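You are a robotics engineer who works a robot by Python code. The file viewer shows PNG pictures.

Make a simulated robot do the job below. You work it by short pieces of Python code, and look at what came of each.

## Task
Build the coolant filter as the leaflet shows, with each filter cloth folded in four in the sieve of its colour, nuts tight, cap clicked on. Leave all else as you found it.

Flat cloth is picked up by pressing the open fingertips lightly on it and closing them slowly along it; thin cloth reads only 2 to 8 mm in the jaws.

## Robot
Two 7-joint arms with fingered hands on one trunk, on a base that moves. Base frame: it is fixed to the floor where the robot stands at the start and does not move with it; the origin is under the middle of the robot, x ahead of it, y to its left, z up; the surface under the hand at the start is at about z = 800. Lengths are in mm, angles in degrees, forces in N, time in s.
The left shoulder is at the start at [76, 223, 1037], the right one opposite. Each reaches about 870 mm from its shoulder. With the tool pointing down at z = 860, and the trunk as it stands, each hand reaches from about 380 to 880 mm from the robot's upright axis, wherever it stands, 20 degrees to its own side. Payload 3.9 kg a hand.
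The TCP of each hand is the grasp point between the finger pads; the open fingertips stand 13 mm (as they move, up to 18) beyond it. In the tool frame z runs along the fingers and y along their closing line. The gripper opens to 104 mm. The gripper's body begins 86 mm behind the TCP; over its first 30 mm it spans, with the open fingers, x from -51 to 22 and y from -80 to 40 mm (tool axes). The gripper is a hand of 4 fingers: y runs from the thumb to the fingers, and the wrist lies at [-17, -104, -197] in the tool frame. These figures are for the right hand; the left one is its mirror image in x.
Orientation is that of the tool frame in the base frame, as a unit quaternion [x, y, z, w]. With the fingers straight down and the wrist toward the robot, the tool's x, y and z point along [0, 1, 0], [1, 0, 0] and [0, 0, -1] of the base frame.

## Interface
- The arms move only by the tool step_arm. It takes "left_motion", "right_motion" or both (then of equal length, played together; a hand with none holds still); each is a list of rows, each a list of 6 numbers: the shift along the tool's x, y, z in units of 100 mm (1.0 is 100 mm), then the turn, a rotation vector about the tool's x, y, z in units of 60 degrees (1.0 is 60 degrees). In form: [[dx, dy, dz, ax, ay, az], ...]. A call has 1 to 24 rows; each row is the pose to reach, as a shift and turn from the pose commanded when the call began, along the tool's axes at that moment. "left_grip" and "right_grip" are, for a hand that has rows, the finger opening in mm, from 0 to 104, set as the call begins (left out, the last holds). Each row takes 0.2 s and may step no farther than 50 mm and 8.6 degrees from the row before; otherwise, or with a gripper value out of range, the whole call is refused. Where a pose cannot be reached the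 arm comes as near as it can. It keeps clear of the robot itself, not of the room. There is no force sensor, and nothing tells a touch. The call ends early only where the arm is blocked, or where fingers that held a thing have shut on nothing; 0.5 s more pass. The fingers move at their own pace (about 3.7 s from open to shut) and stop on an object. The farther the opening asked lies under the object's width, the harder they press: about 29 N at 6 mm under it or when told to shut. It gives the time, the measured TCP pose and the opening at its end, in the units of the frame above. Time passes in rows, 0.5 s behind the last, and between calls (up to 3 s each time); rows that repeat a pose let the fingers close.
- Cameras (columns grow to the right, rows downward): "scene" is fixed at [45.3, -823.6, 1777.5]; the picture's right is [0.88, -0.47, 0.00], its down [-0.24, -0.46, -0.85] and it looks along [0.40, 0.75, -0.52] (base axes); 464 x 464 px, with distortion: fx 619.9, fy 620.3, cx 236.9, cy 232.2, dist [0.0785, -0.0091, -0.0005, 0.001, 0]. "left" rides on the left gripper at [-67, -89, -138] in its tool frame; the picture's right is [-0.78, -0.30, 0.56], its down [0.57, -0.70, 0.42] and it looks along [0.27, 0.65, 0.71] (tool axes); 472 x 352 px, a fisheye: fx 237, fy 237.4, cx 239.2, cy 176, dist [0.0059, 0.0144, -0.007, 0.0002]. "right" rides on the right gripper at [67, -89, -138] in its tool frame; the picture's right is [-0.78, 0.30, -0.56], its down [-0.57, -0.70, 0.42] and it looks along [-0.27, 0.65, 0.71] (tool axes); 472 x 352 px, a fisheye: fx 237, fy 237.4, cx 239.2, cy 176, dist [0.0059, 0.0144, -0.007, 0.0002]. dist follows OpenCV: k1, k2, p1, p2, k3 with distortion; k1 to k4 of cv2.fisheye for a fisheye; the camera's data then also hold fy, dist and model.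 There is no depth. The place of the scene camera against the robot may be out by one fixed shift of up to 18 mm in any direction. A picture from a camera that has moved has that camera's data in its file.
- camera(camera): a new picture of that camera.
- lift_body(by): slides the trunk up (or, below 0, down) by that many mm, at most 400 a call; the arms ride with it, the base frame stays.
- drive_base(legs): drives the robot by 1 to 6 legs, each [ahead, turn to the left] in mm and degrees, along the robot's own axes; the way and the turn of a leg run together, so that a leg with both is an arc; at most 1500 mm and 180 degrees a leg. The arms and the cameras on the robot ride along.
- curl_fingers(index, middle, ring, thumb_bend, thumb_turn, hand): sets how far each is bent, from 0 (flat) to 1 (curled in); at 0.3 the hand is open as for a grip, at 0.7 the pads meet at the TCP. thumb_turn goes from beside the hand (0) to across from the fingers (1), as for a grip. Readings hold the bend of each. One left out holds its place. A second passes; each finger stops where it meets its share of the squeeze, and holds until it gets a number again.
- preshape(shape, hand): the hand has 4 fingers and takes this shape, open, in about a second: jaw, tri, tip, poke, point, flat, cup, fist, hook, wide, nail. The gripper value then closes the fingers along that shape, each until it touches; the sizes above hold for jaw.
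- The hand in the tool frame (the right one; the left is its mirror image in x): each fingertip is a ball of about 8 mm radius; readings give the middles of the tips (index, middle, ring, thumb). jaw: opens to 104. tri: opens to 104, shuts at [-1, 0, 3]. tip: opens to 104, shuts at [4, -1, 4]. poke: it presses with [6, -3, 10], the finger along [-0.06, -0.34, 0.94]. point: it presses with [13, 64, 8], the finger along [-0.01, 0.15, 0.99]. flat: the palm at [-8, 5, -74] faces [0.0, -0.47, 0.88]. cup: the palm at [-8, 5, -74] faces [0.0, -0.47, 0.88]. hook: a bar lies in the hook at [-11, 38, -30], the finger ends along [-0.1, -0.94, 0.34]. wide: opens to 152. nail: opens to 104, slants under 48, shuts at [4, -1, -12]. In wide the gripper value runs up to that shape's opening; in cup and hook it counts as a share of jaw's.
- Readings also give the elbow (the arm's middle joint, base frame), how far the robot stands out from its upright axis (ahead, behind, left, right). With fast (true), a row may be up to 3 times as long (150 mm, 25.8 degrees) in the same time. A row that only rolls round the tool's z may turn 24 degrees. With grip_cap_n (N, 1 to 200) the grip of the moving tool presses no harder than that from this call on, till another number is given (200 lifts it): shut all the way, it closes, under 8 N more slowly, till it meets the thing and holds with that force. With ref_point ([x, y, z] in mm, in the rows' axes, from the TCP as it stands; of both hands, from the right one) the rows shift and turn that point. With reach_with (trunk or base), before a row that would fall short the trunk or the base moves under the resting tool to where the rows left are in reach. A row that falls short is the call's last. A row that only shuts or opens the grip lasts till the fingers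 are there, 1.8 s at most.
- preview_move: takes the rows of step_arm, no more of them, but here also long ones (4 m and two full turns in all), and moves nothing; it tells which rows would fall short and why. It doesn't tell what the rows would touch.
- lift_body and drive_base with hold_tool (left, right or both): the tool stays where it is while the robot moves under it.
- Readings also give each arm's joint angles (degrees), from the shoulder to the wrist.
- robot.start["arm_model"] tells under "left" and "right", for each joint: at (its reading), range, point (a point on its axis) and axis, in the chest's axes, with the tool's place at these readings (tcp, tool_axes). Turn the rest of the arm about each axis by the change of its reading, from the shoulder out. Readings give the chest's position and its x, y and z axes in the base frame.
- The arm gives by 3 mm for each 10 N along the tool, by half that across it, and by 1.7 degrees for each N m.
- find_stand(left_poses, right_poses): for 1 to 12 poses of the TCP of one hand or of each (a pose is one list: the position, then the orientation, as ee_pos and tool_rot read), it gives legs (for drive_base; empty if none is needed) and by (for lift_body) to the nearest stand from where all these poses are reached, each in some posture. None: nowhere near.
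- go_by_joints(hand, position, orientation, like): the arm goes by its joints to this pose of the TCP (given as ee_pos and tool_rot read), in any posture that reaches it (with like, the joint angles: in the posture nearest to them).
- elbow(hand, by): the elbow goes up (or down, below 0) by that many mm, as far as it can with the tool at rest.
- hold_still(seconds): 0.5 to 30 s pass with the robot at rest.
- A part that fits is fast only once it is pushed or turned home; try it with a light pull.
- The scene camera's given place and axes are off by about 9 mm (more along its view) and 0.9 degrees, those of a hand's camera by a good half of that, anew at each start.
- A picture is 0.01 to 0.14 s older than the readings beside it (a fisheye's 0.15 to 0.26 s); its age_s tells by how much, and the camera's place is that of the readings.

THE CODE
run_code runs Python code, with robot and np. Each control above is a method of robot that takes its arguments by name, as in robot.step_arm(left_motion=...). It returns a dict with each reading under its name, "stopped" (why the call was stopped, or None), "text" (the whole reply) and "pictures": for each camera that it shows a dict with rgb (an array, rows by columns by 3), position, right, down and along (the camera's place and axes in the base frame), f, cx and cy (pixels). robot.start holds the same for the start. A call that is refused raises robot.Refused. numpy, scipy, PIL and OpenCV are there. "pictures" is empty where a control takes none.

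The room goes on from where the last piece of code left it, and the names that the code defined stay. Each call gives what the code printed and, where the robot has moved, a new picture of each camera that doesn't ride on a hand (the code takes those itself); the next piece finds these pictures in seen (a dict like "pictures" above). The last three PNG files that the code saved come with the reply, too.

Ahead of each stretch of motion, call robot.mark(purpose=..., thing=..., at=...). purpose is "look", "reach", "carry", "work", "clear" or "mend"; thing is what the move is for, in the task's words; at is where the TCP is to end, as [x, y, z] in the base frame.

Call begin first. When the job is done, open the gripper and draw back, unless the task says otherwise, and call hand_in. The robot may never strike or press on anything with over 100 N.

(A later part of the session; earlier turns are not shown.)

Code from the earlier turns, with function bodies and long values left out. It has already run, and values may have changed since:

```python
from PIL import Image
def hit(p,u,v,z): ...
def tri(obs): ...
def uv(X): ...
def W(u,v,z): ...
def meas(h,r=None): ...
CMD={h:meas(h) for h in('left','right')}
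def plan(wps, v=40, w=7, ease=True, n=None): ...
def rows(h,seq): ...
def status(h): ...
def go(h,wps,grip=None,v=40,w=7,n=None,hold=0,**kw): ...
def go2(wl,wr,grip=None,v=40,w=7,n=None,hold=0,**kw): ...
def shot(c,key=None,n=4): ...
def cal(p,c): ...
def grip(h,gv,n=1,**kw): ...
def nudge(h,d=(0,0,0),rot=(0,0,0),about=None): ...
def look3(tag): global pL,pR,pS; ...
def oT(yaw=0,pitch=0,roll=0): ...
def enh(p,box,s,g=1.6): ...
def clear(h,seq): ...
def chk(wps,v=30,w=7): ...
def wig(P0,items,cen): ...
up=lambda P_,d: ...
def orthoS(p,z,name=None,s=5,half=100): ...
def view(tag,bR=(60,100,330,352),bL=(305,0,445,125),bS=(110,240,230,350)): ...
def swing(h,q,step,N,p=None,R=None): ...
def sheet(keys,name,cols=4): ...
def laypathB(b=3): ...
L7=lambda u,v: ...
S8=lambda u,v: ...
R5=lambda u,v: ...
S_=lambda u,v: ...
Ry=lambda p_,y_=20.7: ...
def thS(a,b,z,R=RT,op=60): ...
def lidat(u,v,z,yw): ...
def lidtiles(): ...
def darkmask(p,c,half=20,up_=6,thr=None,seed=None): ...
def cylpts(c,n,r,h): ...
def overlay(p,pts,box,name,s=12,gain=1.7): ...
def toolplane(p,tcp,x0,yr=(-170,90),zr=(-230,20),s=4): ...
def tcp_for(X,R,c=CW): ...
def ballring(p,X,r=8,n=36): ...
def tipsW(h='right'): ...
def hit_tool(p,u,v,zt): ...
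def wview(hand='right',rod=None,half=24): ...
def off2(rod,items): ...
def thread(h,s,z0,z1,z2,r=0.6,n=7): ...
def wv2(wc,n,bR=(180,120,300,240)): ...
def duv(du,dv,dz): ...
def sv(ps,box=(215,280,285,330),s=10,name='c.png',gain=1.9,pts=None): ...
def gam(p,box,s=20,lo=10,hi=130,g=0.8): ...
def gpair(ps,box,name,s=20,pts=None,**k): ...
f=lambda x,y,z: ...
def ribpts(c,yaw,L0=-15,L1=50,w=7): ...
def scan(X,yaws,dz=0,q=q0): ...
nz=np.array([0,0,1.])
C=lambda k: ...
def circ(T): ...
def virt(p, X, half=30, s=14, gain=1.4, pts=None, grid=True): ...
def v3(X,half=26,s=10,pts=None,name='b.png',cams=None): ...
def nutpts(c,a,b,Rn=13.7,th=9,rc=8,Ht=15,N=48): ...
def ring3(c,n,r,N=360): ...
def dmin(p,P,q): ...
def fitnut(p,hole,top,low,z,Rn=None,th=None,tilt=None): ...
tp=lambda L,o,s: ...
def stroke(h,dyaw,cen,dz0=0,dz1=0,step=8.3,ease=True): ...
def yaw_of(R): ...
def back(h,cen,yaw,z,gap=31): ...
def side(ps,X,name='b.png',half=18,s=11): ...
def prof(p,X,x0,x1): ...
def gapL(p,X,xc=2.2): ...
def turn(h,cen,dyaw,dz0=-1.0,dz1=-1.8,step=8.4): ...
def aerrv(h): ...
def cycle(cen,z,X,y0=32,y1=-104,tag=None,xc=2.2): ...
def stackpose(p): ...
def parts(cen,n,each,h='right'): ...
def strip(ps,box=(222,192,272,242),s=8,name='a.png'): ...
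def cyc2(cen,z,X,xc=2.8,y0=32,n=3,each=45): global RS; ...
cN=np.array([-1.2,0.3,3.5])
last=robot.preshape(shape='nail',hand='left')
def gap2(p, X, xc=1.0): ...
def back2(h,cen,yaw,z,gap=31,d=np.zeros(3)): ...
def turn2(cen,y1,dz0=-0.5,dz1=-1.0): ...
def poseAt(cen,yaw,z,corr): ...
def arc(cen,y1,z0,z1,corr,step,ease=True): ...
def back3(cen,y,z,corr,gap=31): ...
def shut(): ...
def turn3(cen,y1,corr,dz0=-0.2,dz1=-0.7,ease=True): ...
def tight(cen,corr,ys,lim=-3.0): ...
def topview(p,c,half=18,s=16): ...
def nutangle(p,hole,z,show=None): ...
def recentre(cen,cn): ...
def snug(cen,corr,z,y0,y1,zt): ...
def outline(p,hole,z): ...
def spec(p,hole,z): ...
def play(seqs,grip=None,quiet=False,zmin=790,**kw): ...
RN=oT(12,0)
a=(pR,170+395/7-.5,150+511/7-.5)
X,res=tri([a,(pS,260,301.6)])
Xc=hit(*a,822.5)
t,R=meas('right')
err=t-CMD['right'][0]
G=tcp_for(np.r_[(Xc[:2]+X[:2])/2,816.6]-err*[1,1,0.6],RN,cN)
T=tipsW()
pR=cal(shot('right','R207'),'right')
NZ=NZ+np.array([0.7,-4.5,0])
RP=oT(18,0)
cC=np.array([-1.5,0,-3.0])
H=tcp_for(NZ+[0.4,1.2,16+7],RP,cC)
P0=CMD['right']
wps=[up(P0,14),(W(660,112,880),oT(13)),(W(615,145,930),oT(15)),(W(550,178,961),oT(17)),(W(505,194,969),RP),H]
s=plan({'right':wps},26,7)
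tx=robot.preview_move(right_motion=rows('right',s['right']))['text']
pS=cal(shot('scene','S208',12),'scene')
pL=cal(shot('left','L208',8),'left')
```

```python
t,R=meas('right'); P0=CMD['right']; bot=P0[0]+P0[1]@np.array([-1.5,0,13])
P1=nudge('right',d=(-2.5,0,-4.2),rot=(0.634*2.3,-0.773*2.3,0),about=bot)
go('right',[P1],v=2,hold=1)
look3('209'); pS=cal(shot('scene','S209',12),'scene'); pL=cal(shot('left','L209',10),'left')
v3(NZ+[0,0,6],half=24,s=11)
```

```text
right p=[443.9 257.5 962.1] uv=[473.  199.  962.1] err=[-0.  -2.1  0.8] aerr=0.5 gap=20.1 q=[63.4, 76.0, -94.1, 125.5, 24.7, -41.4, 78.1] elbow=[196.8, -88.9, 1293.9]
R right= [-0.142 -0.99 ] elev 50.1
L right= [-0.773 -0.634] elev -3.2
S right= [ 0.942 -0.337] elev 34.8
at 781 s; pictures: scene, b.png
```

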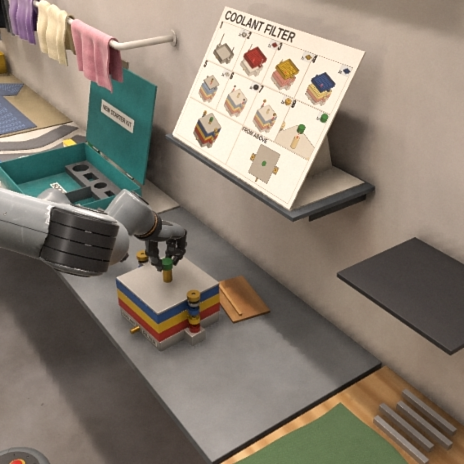

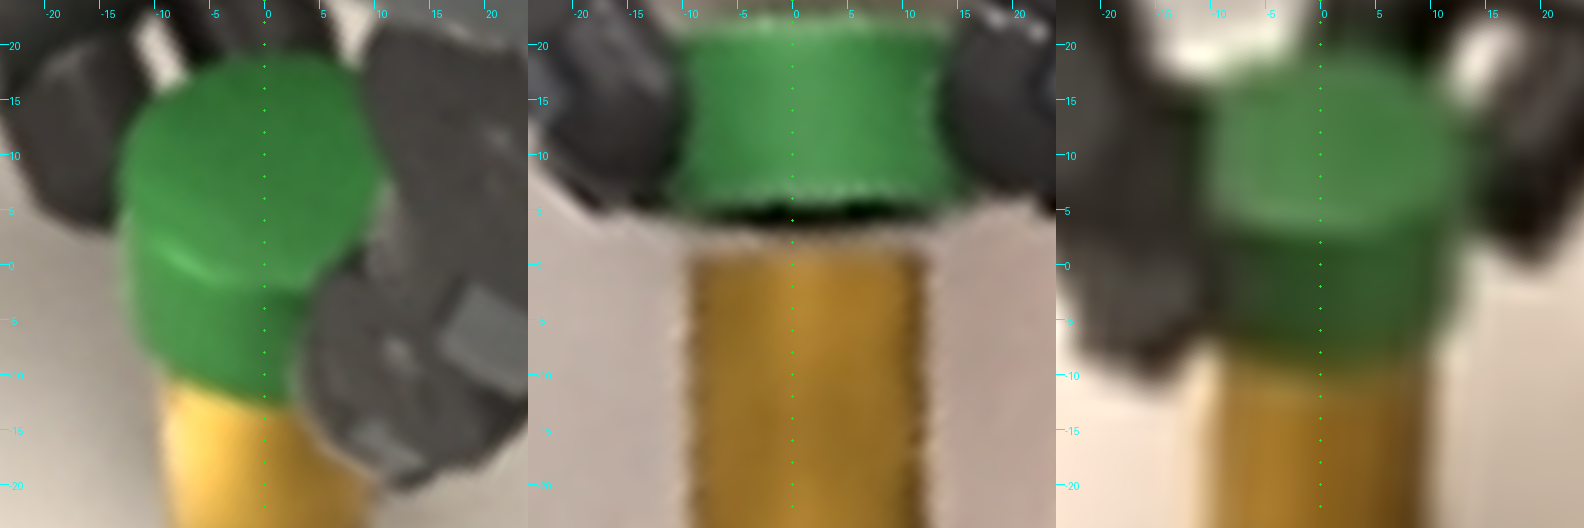

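```python
P0=CMD['right']; Pc=P0
robot.mark(purpose='work',thing='cap',at=[float(x) for x in P0[0]-[0,0,18]])
play({'right':[up(P0,d) for d in (-1.5,-3.5,-5.5,-7.5,-9.5,-11.5,-13)]},{'right':0},grip_cap_n=200); print(last['right_fingertips'])
LC=[pL]; pL=cal(shot('left','L210',8),'left'); LC.append(pL); side(LC,NZ+[0,0,0],half=30,s=9)
```

```text
right p=[444. 258. 957.] uv=[473.2 199.5 957. ] err=[ 0.1 -1.6  8.7] aerr=0.6 gap=17.0 q=[61.8, 75.3, -93.7, 124.6, 22.0, -41.1, 79.1] elbow=[197.0, -89.1, 1287.0]
[[7.8, 14.2, 3.2], [-10.7, 16.0, 2.9], [-30.6, -5.2, -65.4], [-2.0, -18.8, 1.9]]
at 783 s; pictures: scene, b.png
```

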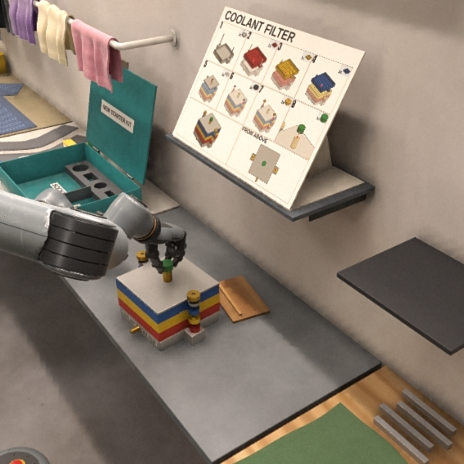

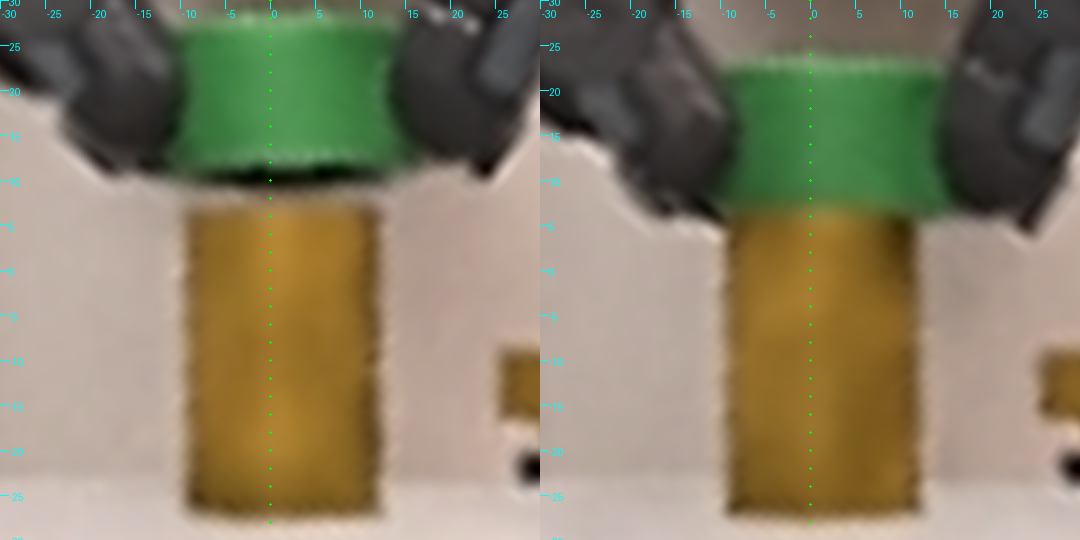

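```python
P0=CMD['right']
play({'right':[up(P0,d) for d in (3,6,7.3)]}); print(last['right_fingertips'])
look3('211'); pS=cal(shot('scene','S211',16),'scene'); pL=cal(shot('left','L211',10),'left')
v3(NZ+[0,0,4],half=22,s=12)
```

```text
right p=[444.2 258.3 958. ] uv=[473.4 199.8 958. ] err=[ 0.3 -1.3  2.4] aerr=0.2 gap=17.0 q=[63.9, 75.7, -95.4, 125.0, 23.1, -40.9, 79.5] elbow=[199.1, -88.0, 1291.9]
[[8.1, 14.0, 4.4], [-10.7, 16.0, 2.9], [-30.6, -5.2, -65.4], [-1.1, -19.9, 1.3]]
R right= [-0.145 -0.989] elev 49.3
L right= [-0.771 -0.637] elev -2.8
S right= [ 0.942 -0.337] elev 34.9
at 784 s; pictures: scene, b.png
```

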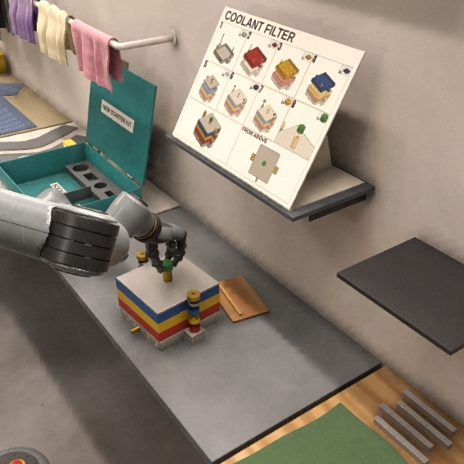

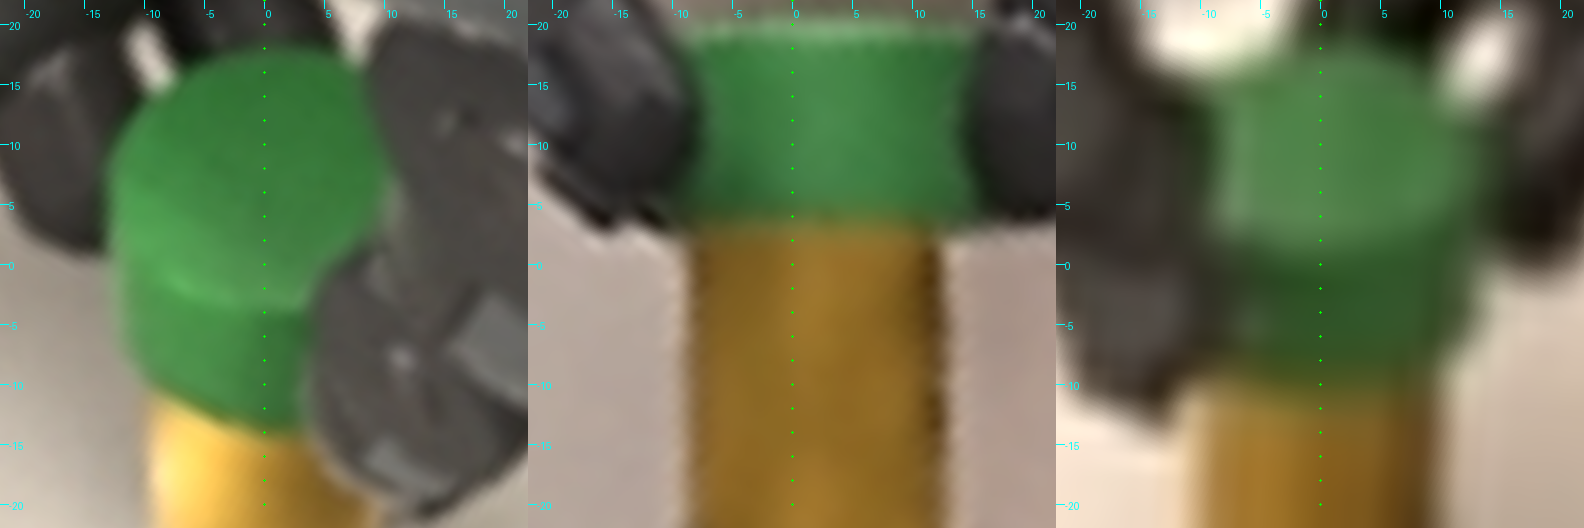

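```python
P0=CMD['right']
cx,cy=0.4,1.0
items=[(0,0,1.8,0),(cx,cy,2.8,0),(cx,cy,2.0,0),(cx,cy,1.0,0)]
for k in range(7):
    a_=k*np.pi/2.5; items.append((cx+0.7*np.cos(a_),cy+0.7*np.sin(a_),0.6-0.35*k,0))
items+=[(cx,cy,-2.5,0),(cx,cy,-3,0)]
play({'right':wig(P0,items,P0[0])}); print(last['right_fingertips'])
look3('212'); pS=cal(shot('scene','S212',16),'scene'); pL=cal(shot('left','L212',10),'left')
v3(NZ+[0,0,4],half=22,s=12)
```

```text
right p=[444.3 259.7 957.4] uv=[473.7 201.1 957.4] err=[-0.  -0.9  4.8] aerr=0.3 gap=16.7 q=[63.6, 75.3, -95.1, 124.8, 22.9, -41.0, 79.5] elbow=[200.0, -87.1, 1290.9]
[[7.4, 15.1, 4.2], [-10.7, 16.0, 2.9], [-30.6, -5.2, -65.4], [0.4, -19.7, 1.4]]
R right= [-0.158 -0.988] elev 49.1
L right= [-0.771 -0.637] elev -2.8
S right= [ 0.942 -0.337] elev 34.9
at 787 s; pictures: scene, b.png
```

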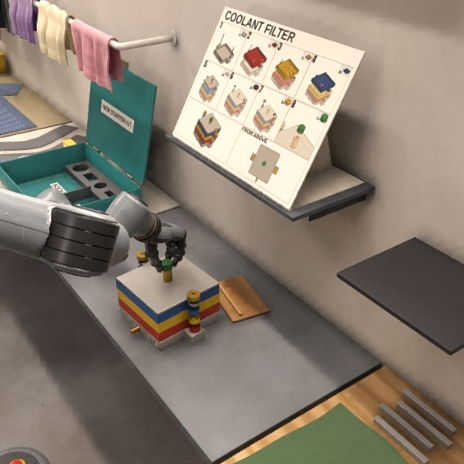

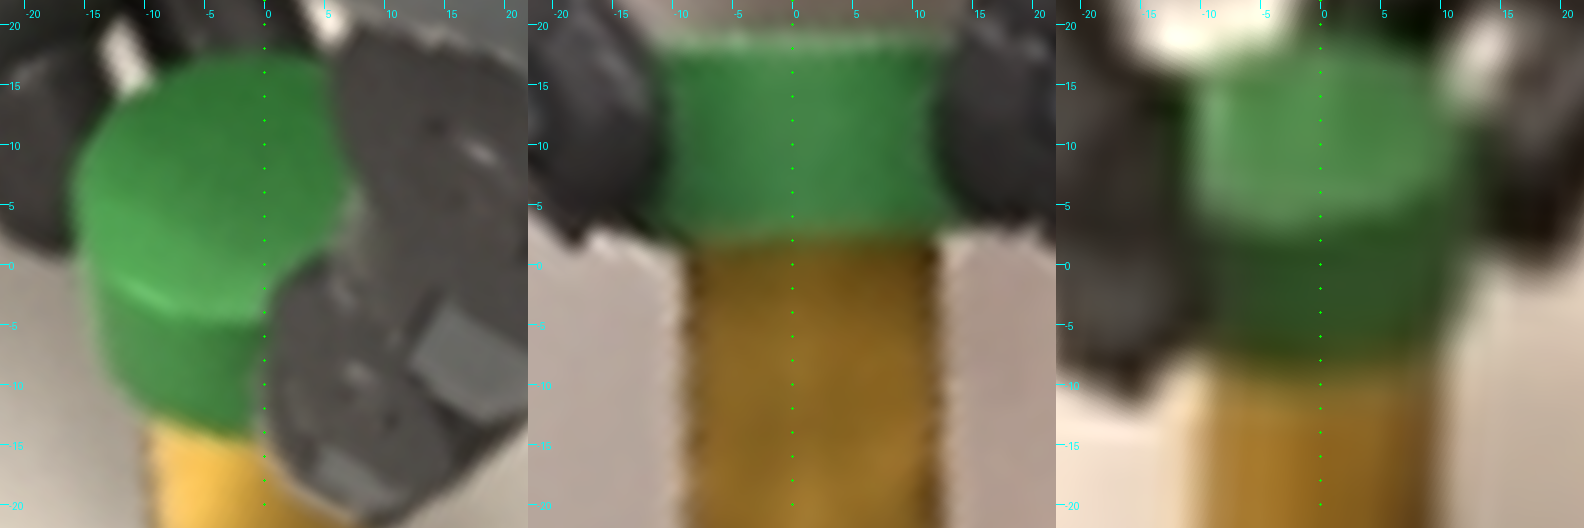

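```python
P0=CMD['right']
items=[(0,0,1.5,0),(0.1,-0.6,2.0,0),(0.2,-1.2,2.0,0),(0.3,-1.8,2.0,0),(0.3,-2.3,2.0,0),(0.3,-2.3,1.5,0)]
play({'right':wig(P0,items,P0[0])}); print(last['right_fingertips'])
look3('213'); pS=cal(shot('scene','S213',16),'scene'); pL=cal(shot('left','L213',10),'left')
v3(NZ+[0,0,4],half=22,s=12)
```

```text
right p=[444.4 257.7 955.1] uv=[473.5 199.1 955.1] err=[-0.2 -0.6  1. ] aerr=0.4 gap=16.0 q=[63.4, 75.5, -95.2, 124.7, 23.0, -40.7, 79.3] elbow=[198.9, -88.0, 1290.8]
[[7.4, 15.1, 4.2], [-10.6, 16.9, 4.1], [-30.6, -5.2, -65.4], [-0.1, -18.9, 2.0]]
R right= [-0.144 -0.99 ] elev 49.0
L right= [-0.772 -0.636] elev -2.8
S right= [ 0.942 -0.337] elev 34.9
at 788 s; pictures: scene, b.png
```

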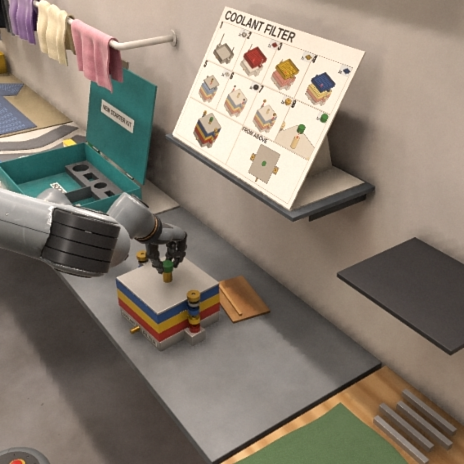

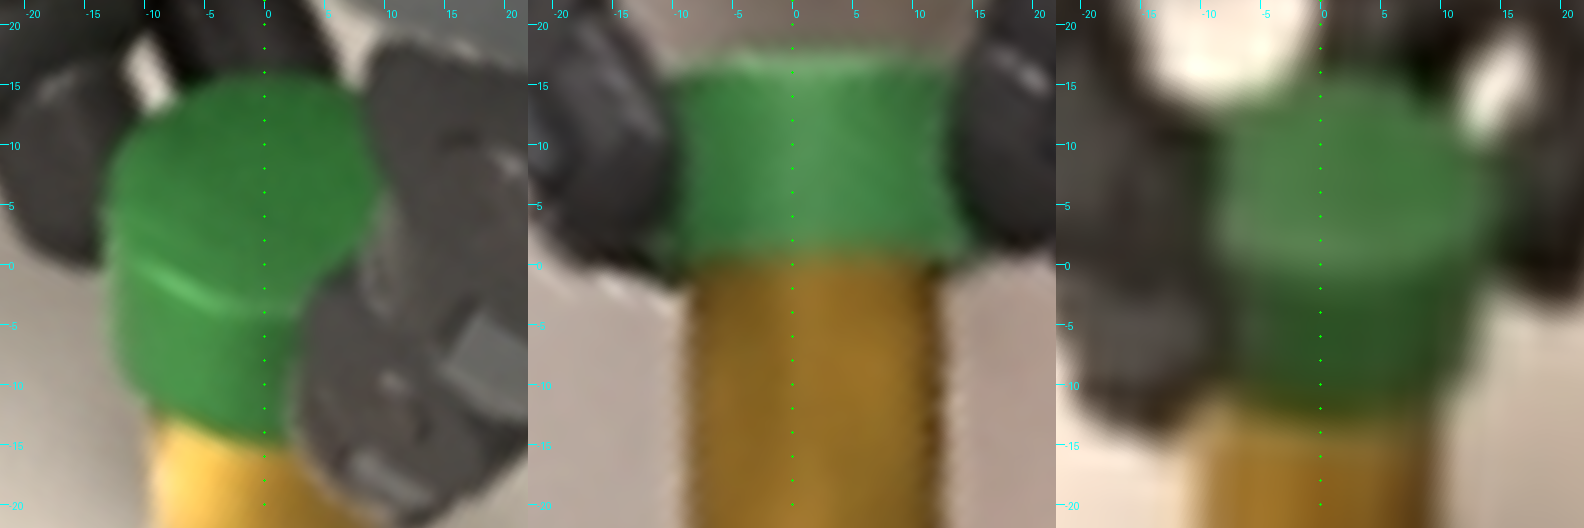

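```python
P0=CMD['right']
items=[(-0.2,0.2,-2,0),(-0.3,0.3,-4,0),(-0.3,0.3,-6,0),(-0.3,0.3,-8,0)]
play({'right':wig(P0,items,P0[0])}); print(last['right_fingertips'])
look3('214'); pL=cal(shot('left','L214',10),'left')
v3(NZ+[0,0,0],half=22,s=12)
```

```text
right p=[444.  258.1 948.1] uv=[473.2 199.6 948.1] err=[-0.3 -0.5  2. ] aerr=0.3 gap=16.0 q=[62.3, 74.8, -95.1, 123.9, 21.6, -40.5, 79.9] elbow=[199.1, -86.9, 1286.0]
[[7.4, 15.1, 4.2], [-10.6, 16.9, 4.1], [-30.6, -5.2, -65.4], [-1.1, -19.0, 2.1]]
R right= [-0.145 -0.989] elev 48.2
L right= [-0.772 -0.636] elev -2.1
S right= [ 0.942 -0.337] elev 35.0
at 789 s; pictures: scene, b.png
```

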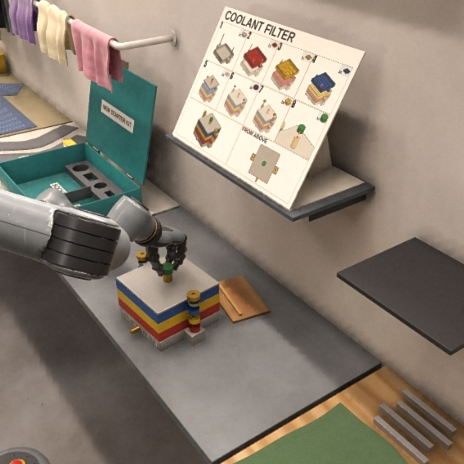

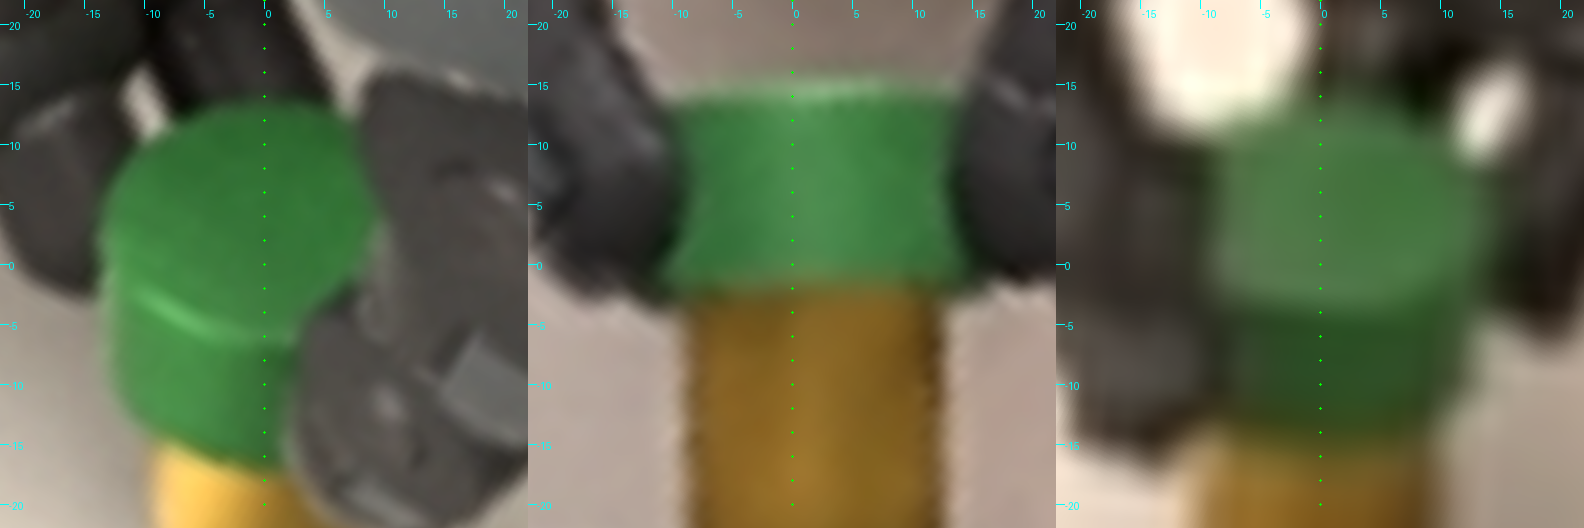

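```python
P0=CMD['right']; LC=[pL]
for dz in (-5,-5):
    P0=CMD['right']; play({'right':[up(P0,dz*0.5),up(P0,dz)]}); print(np.array(last['right_fingertips'])[[0,1,3]].tolist())
    LC.append(cal(shot('left',None,8),'left'))
    if (meas('right')[0]-CMD['right'][0])[2]>9: break
side(LC,NZ,half=22,s=11)
```

```text
right p=[444.6 258.8 945.9] uv=[473.9 200.2 945.9] err=[0.3 0.2 4.8] aerr=0.3 gap=16.3 q=[61.9, 74.4, -95.0, 123.4, 21.1, -40.3, 80.0] elbow=[199.9, -85.9, 1284.0]
[[7.4, 15.1, 4.2], [-10.7, 15.8, 4.2], [-1.1, -19.0, 2.1]]
right p=[444.5 258.8 945.4] uv=[473.8 200.2 945.4] err=[0.2 0.2 9.3] aerr=0.5 gap=16.7 q=[61.5, 74.2, -94.8, 123.1, 20.3, -40.2, 80.3] elbow=[200.0, -85.9, 1282.0]
[[7.4, 15.1, 4.2], [-10.7, 15.8, 4.2], [-1.1, -19.0, 2.1]]
at 790 s; pictures: scene, b.png
```

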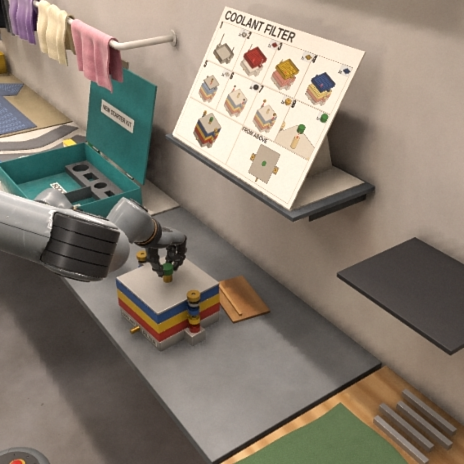

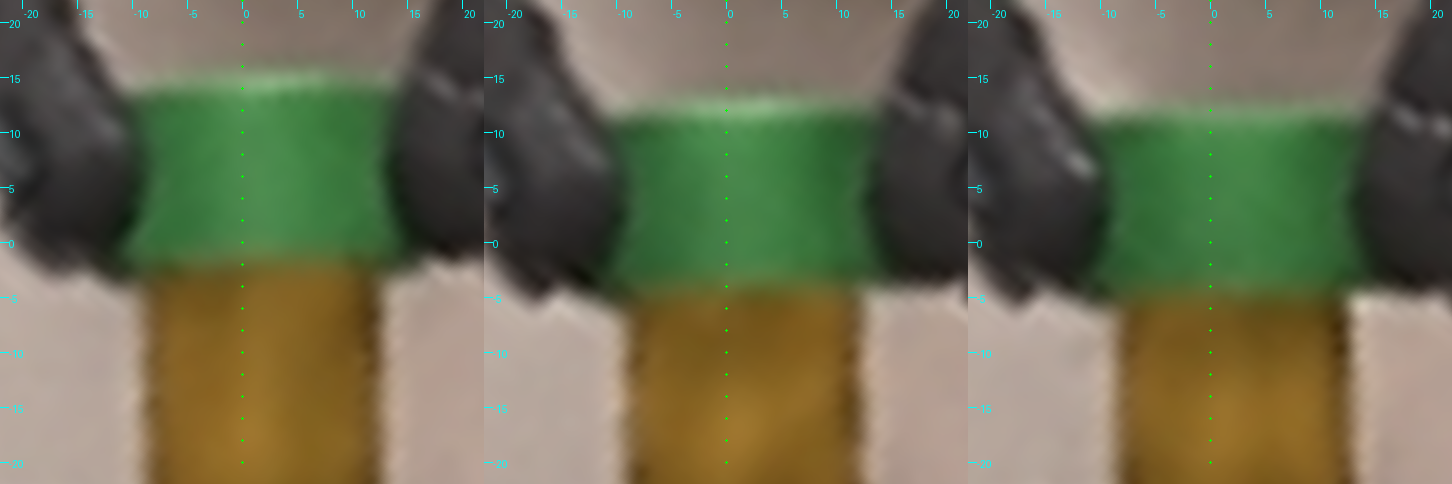

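```python
import inspect
status('right'); status('left')
print(CMD['right'])
look3('cap9')
print(NZ, uv(NZ))
```

```text
<lambda> (P_, d)
(array([444.30309106, 258.56249704, 936.10415098]), array([[-0.42750909,  0.90347862,  0.03102188],
       [ 0.90395852,  0.42686253,  0.02544356],
       [ 0.00974563,  0.03891985, -0.99919481]]))
[447.04763913 257.33732554 945.5       ] [476.1 198.4 945.5]
at 790 s; pictures: none, as the robot has not moved
```

```python
print(status('right')); print(status('left'))
side([pL],NZ,name='b.png',half=22)
Image.fromarray(enh(pL,(170,0,400,190),5)).save('a.png')
Image.fromarray(pR['rgb']).resize((944,704),Image.LANCZOS).save('c.png')
```

```text
right p=[444.5 258.8 945.4] uv=[473.8 200.2 945.4] err=[0.2 0.2 9.3] aerr=0.5 gap=16.7 q=[61.5, 74.2, -94.8, 123.1, 20.3, -40.2, 80.3] elbow=[200.0, -85.9, 1282.0]
left p=[387.9 465.5 852.6] uv=[443.9 412.4 852.6] err=[-1.1  0.3  0.6] aerr=0.2 gap=30.9 q=[4.1, 44.0, -46.1, 110.4, 31.7, -18.0, 1.1] elbow=[-25.9, 766.2, 1069.2]
at 790 s; pictures: b.png, a.png, c.png
```

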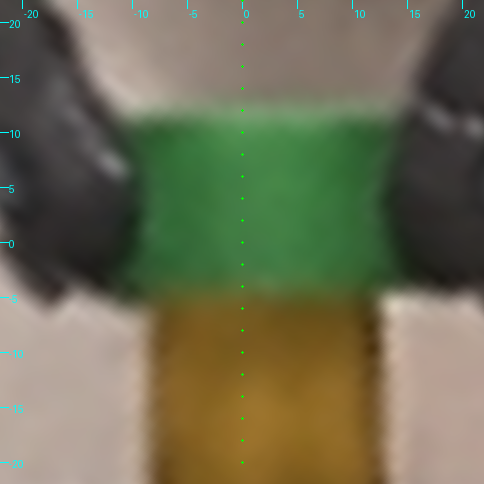

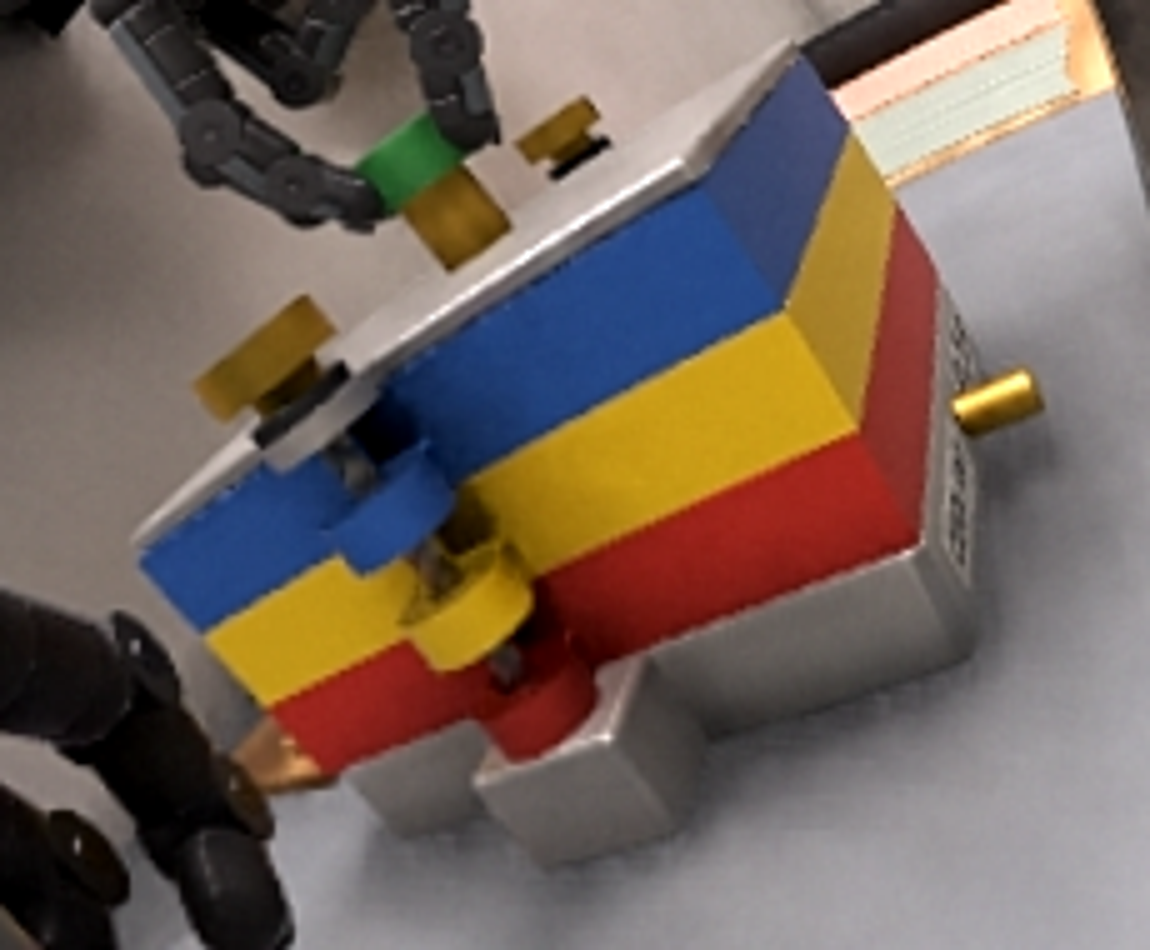

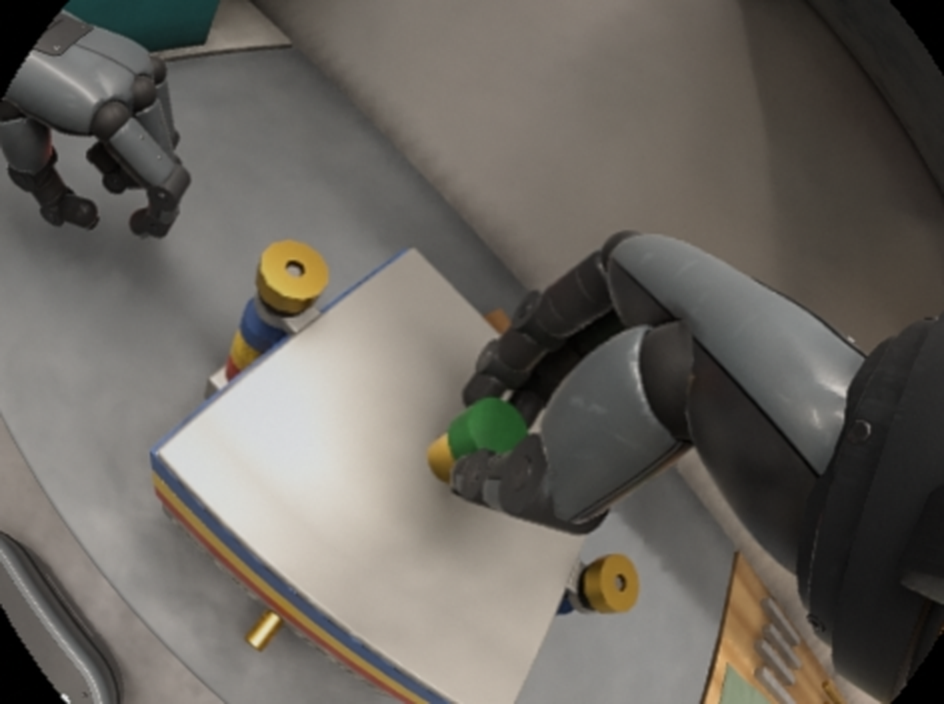

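```python
P0=CMD['right']
P1=up(P0,-4.5)
print(P1[0])
assert abs(P1[0][2]-931.6)<0.2 and np.linalg.norm(P1[0][:2]-P0[0][:2])<0.01
robot.mark(purpose='work',thing='cap',at=[float(x) for x in P1[0]])
go('right',[P1],n=3,hold=1)
print(status('right'))
look3('cap10')
side([pL],NZ,name='b.png',half=22)
```

```text
[444.30309106 258.56249704 931.60415098]
right p=[444.6 259.1 945.1] uv=[473.9 200.5 945.1] err=[ 0.3  0.5 13.5] aerr=0.8 gap=16.7 q=[61.2, 74.0, -94.6, 122.8, 19.9, -40.2, 80.4] elbow=[199.9, -86.1, 1281.2]
right p=[444.6 259.1 945.1] uv=[473.9 200.5 945.1] err=[ 0.3  0.5 13.5] aerr=0.8 gap=16.7 q=[61.2, 74.0, -94.6, 122.8, 19.9, -40.2, 80.4] elbow=[199.9, -86.1, 1281.2]
at 791 s; pictures: scene, b.png
```

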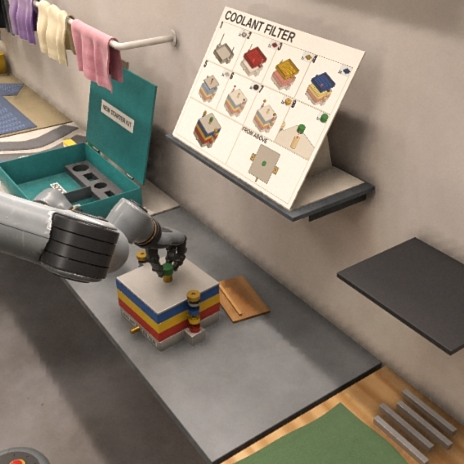

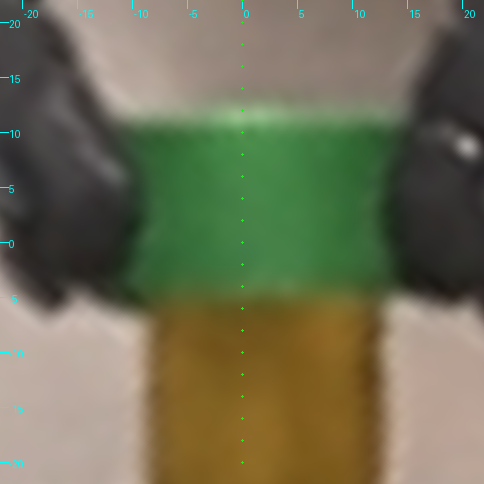

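```python
P0=CMD['right']
P1=up(P0,948.2-P0[0][2])
print(P1[0])
assert abs(P1[0][2]-948.2)<0.2 and np.linalg.norm(P1[0][:2]-P0[0][:2])<0.01
robot.mark(purpose='work',thing='cap',at=[float(x) for x in P1[0]])
go('right',[P1],n=5,hold=1)
look3('cap11')
side([pL],NZ,name='b.png',half=22)
```

```text
[444.30309106 258.56249704 948.2       ]
right p=[444.4 258.5 946.4] uv=[473.6 199.9 946.4] err=[ 0.1 -0.1 -1.8] aerr=0.4 gap=16.3 q=[61.7, 74.7, -94.5, 123.9, 21.5, -40.6, 79.7] elbow=[199.1, -87.2, 1284.1]
at 793 s; pictures: scene, b.png
```

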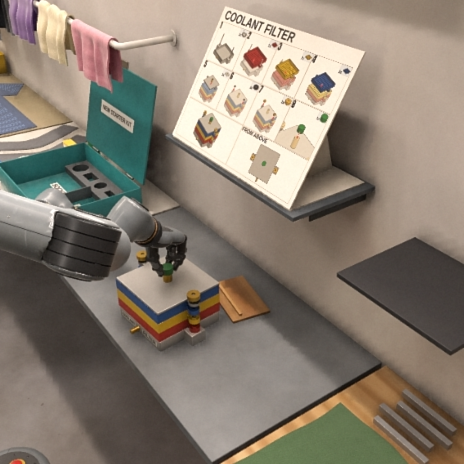

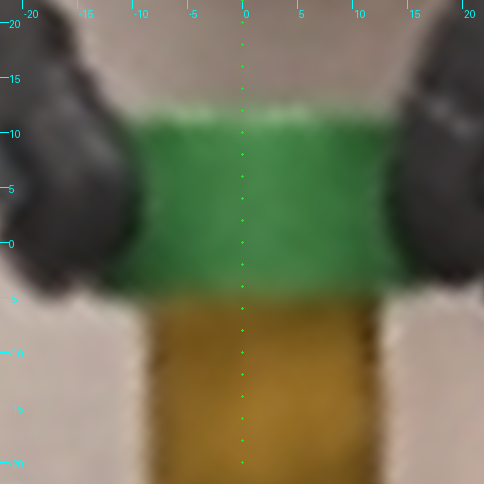

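```python
P0=CMD['right']
Pa=up(P0,946.2-P0[0][2])
Pb=up(Pa,45)
Pc=(W(420,70,1020),oT(18))
print(Pa[0],Pb[0],Pc[0])
try:
    print(chk({'right':[Pa,Pb,Pc]}))
except Exception as e: print('chk',e)
PL=CMD['left']
PLb=(W(410,440,960),PL[1])
print(PL[0],PLb[0])
try:
    print(chk({'left':[PLb]}))
except Exception as e: print('chk',e)
seq=plan([Pa,Pb,Pc]); print(len(seq))
print(clear('right',seq))
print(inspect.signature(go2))
```

```text
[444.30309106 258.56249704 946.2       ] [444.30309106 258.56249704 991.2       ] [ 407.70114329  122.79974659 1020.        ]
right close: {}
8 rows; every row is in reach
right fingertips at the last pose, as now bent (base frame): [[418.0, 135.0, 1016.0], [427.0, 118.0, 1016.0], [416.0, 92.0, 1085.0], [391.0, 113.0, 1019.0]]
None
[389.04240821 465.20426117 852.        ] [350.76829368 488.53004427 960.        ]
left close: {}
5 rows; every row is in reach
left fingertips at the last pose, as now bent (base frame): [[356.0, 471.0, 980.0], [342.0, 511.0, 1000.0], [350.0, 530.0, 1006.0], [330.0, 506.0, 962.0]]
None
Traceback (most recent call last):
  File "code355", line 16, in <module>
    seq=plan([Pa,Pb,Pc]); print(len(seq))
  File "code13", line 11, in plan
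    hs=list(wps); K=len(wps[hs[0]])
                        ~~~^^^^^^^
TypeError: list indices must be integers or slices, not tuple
at 793 s; pictures: scene
```

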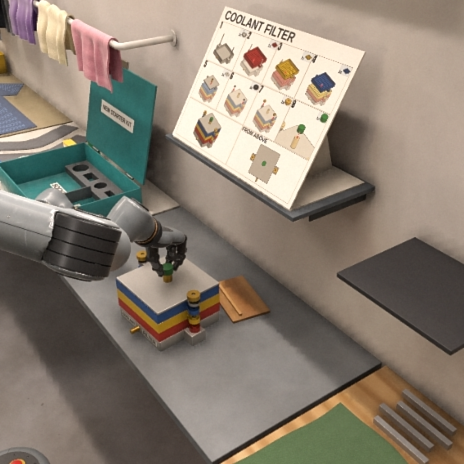

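```python
robot.mark(purpose='clear',thing='cap',at=[float(x) for x in Pc[0]])
go('right',[Pa],grip=42,n=2,hold=2)
g=last.get('right_gap') if isinstance(last,dict) else None
s=status('right'); 
import re
gap=float(re.search(r'gap=([\d.]+)',s).group(1))
assert gap>30, gap
go('right',[Pb,Pc],grip=90,v=30)
look3('cap12')
side([pL],NZ,name='b.png',half=22)
Image.fromarray(enh(pL,(170,0,400,190),5)).save('a.png')
Image.fromarray(pR['rgb']).resize((944,704),Image.LANCZOS).save('c.png')
```

```text
right p=[443.6 257.5 946.8] uv=[472.7 199.  946.8] err=[-0.7 -1.1  0.6] aerr=0.4 gap=41.5 q=[61.7, 74.8, -94.5, 123.9, 21.7, -40.7, 79.6] elbow=[199.1, -87.2, 1284.1]
right p=[ 407.8  122.  1020.6] uv=[ 420.    69.2 1020.6] err=[ 0.1 -0.8  0.6] aerr=0.3 gap=91.5 q=[67.2, 106.7, -96.5, 138.3, 44.0, -28.8, 55.0] elbow=[75.0, -137.0, 1372.1]
at 797 s; pictures: scene, b.png, a.png, c.png
```

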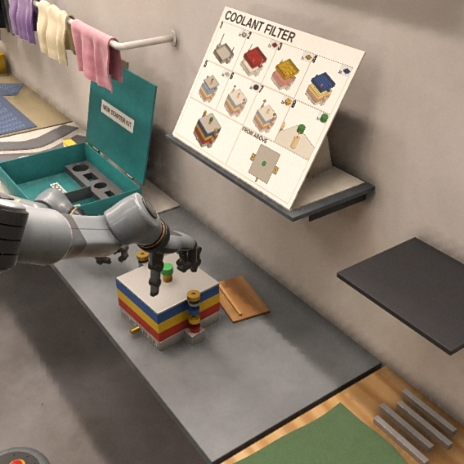

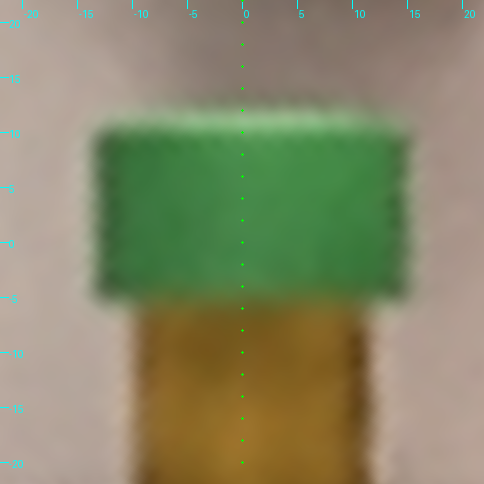

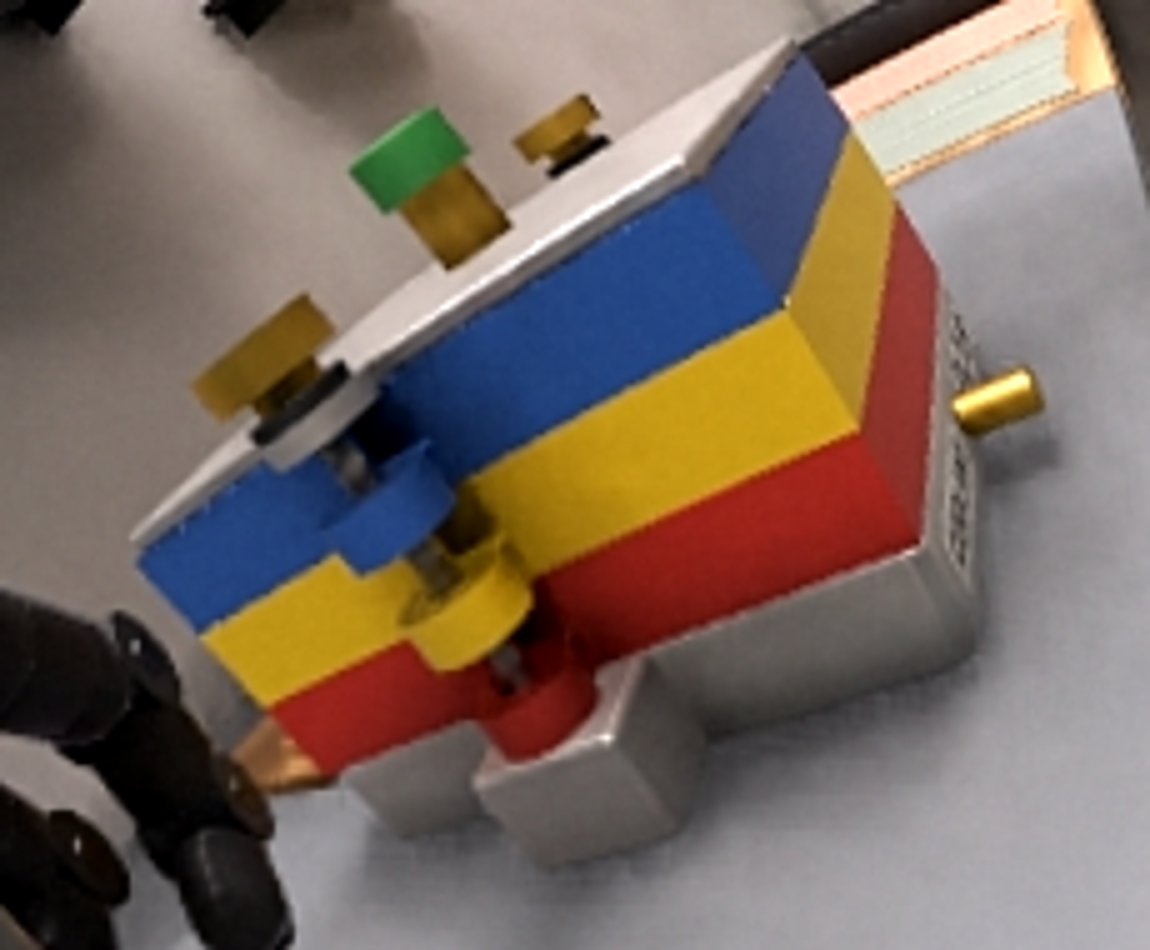

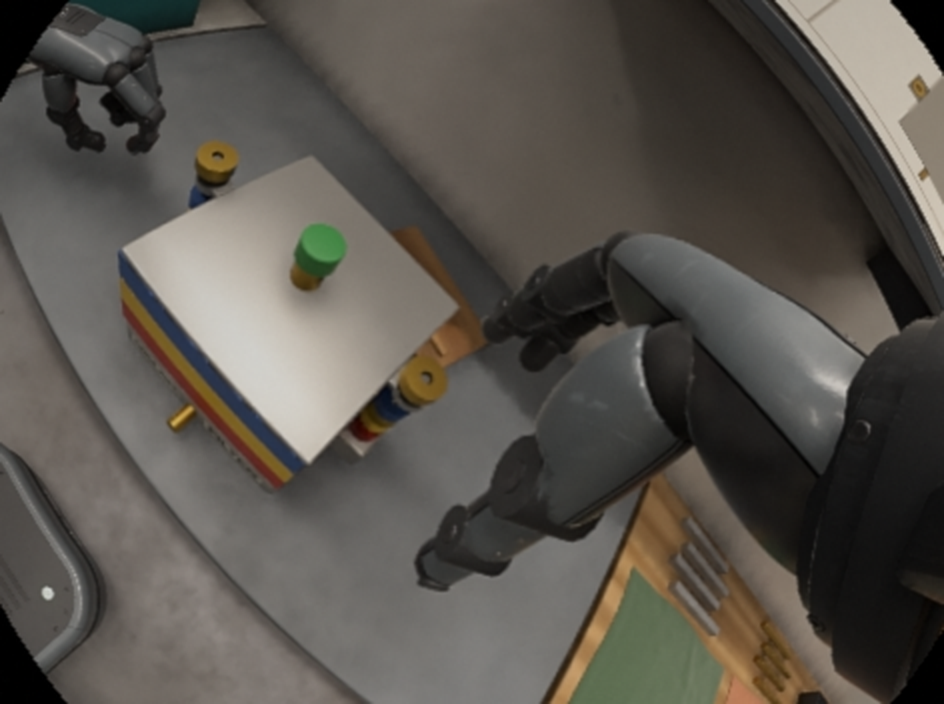

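```python
robot.mark(purpose='clear',thing='coolant filter',at=[float(x) for x in PLb[0]])
go('left',[PLb],grip=80,v=22,hold=1)
look3('final')
s0=robot.start['pictures']['scene']['rgb']
im=np.concatenate([s0,pS['rgb']],1)
Image.fromarray(im).resize((im.shape[1]*2,im.shape[0]*2),Image.LANCZOS).save('a.png')
Image.fromarray(pL['rgb']).resize((944,704),Image.LANCZOS).save('b.png')
```

```text
left p=[351.6 488.6 959.6] uv=[410.8 440.  959.6] err=[ 0.8  0.1 -0.4] aerr=0.2 gap=80.2 q=[-2.8, 57.6, -35.9, 132.5, 33.0, -26.6, 9.1] elbow=[-60.0, 811.8, 1119.1]
at 799 s; pictures: scene, a.png, b.png
```

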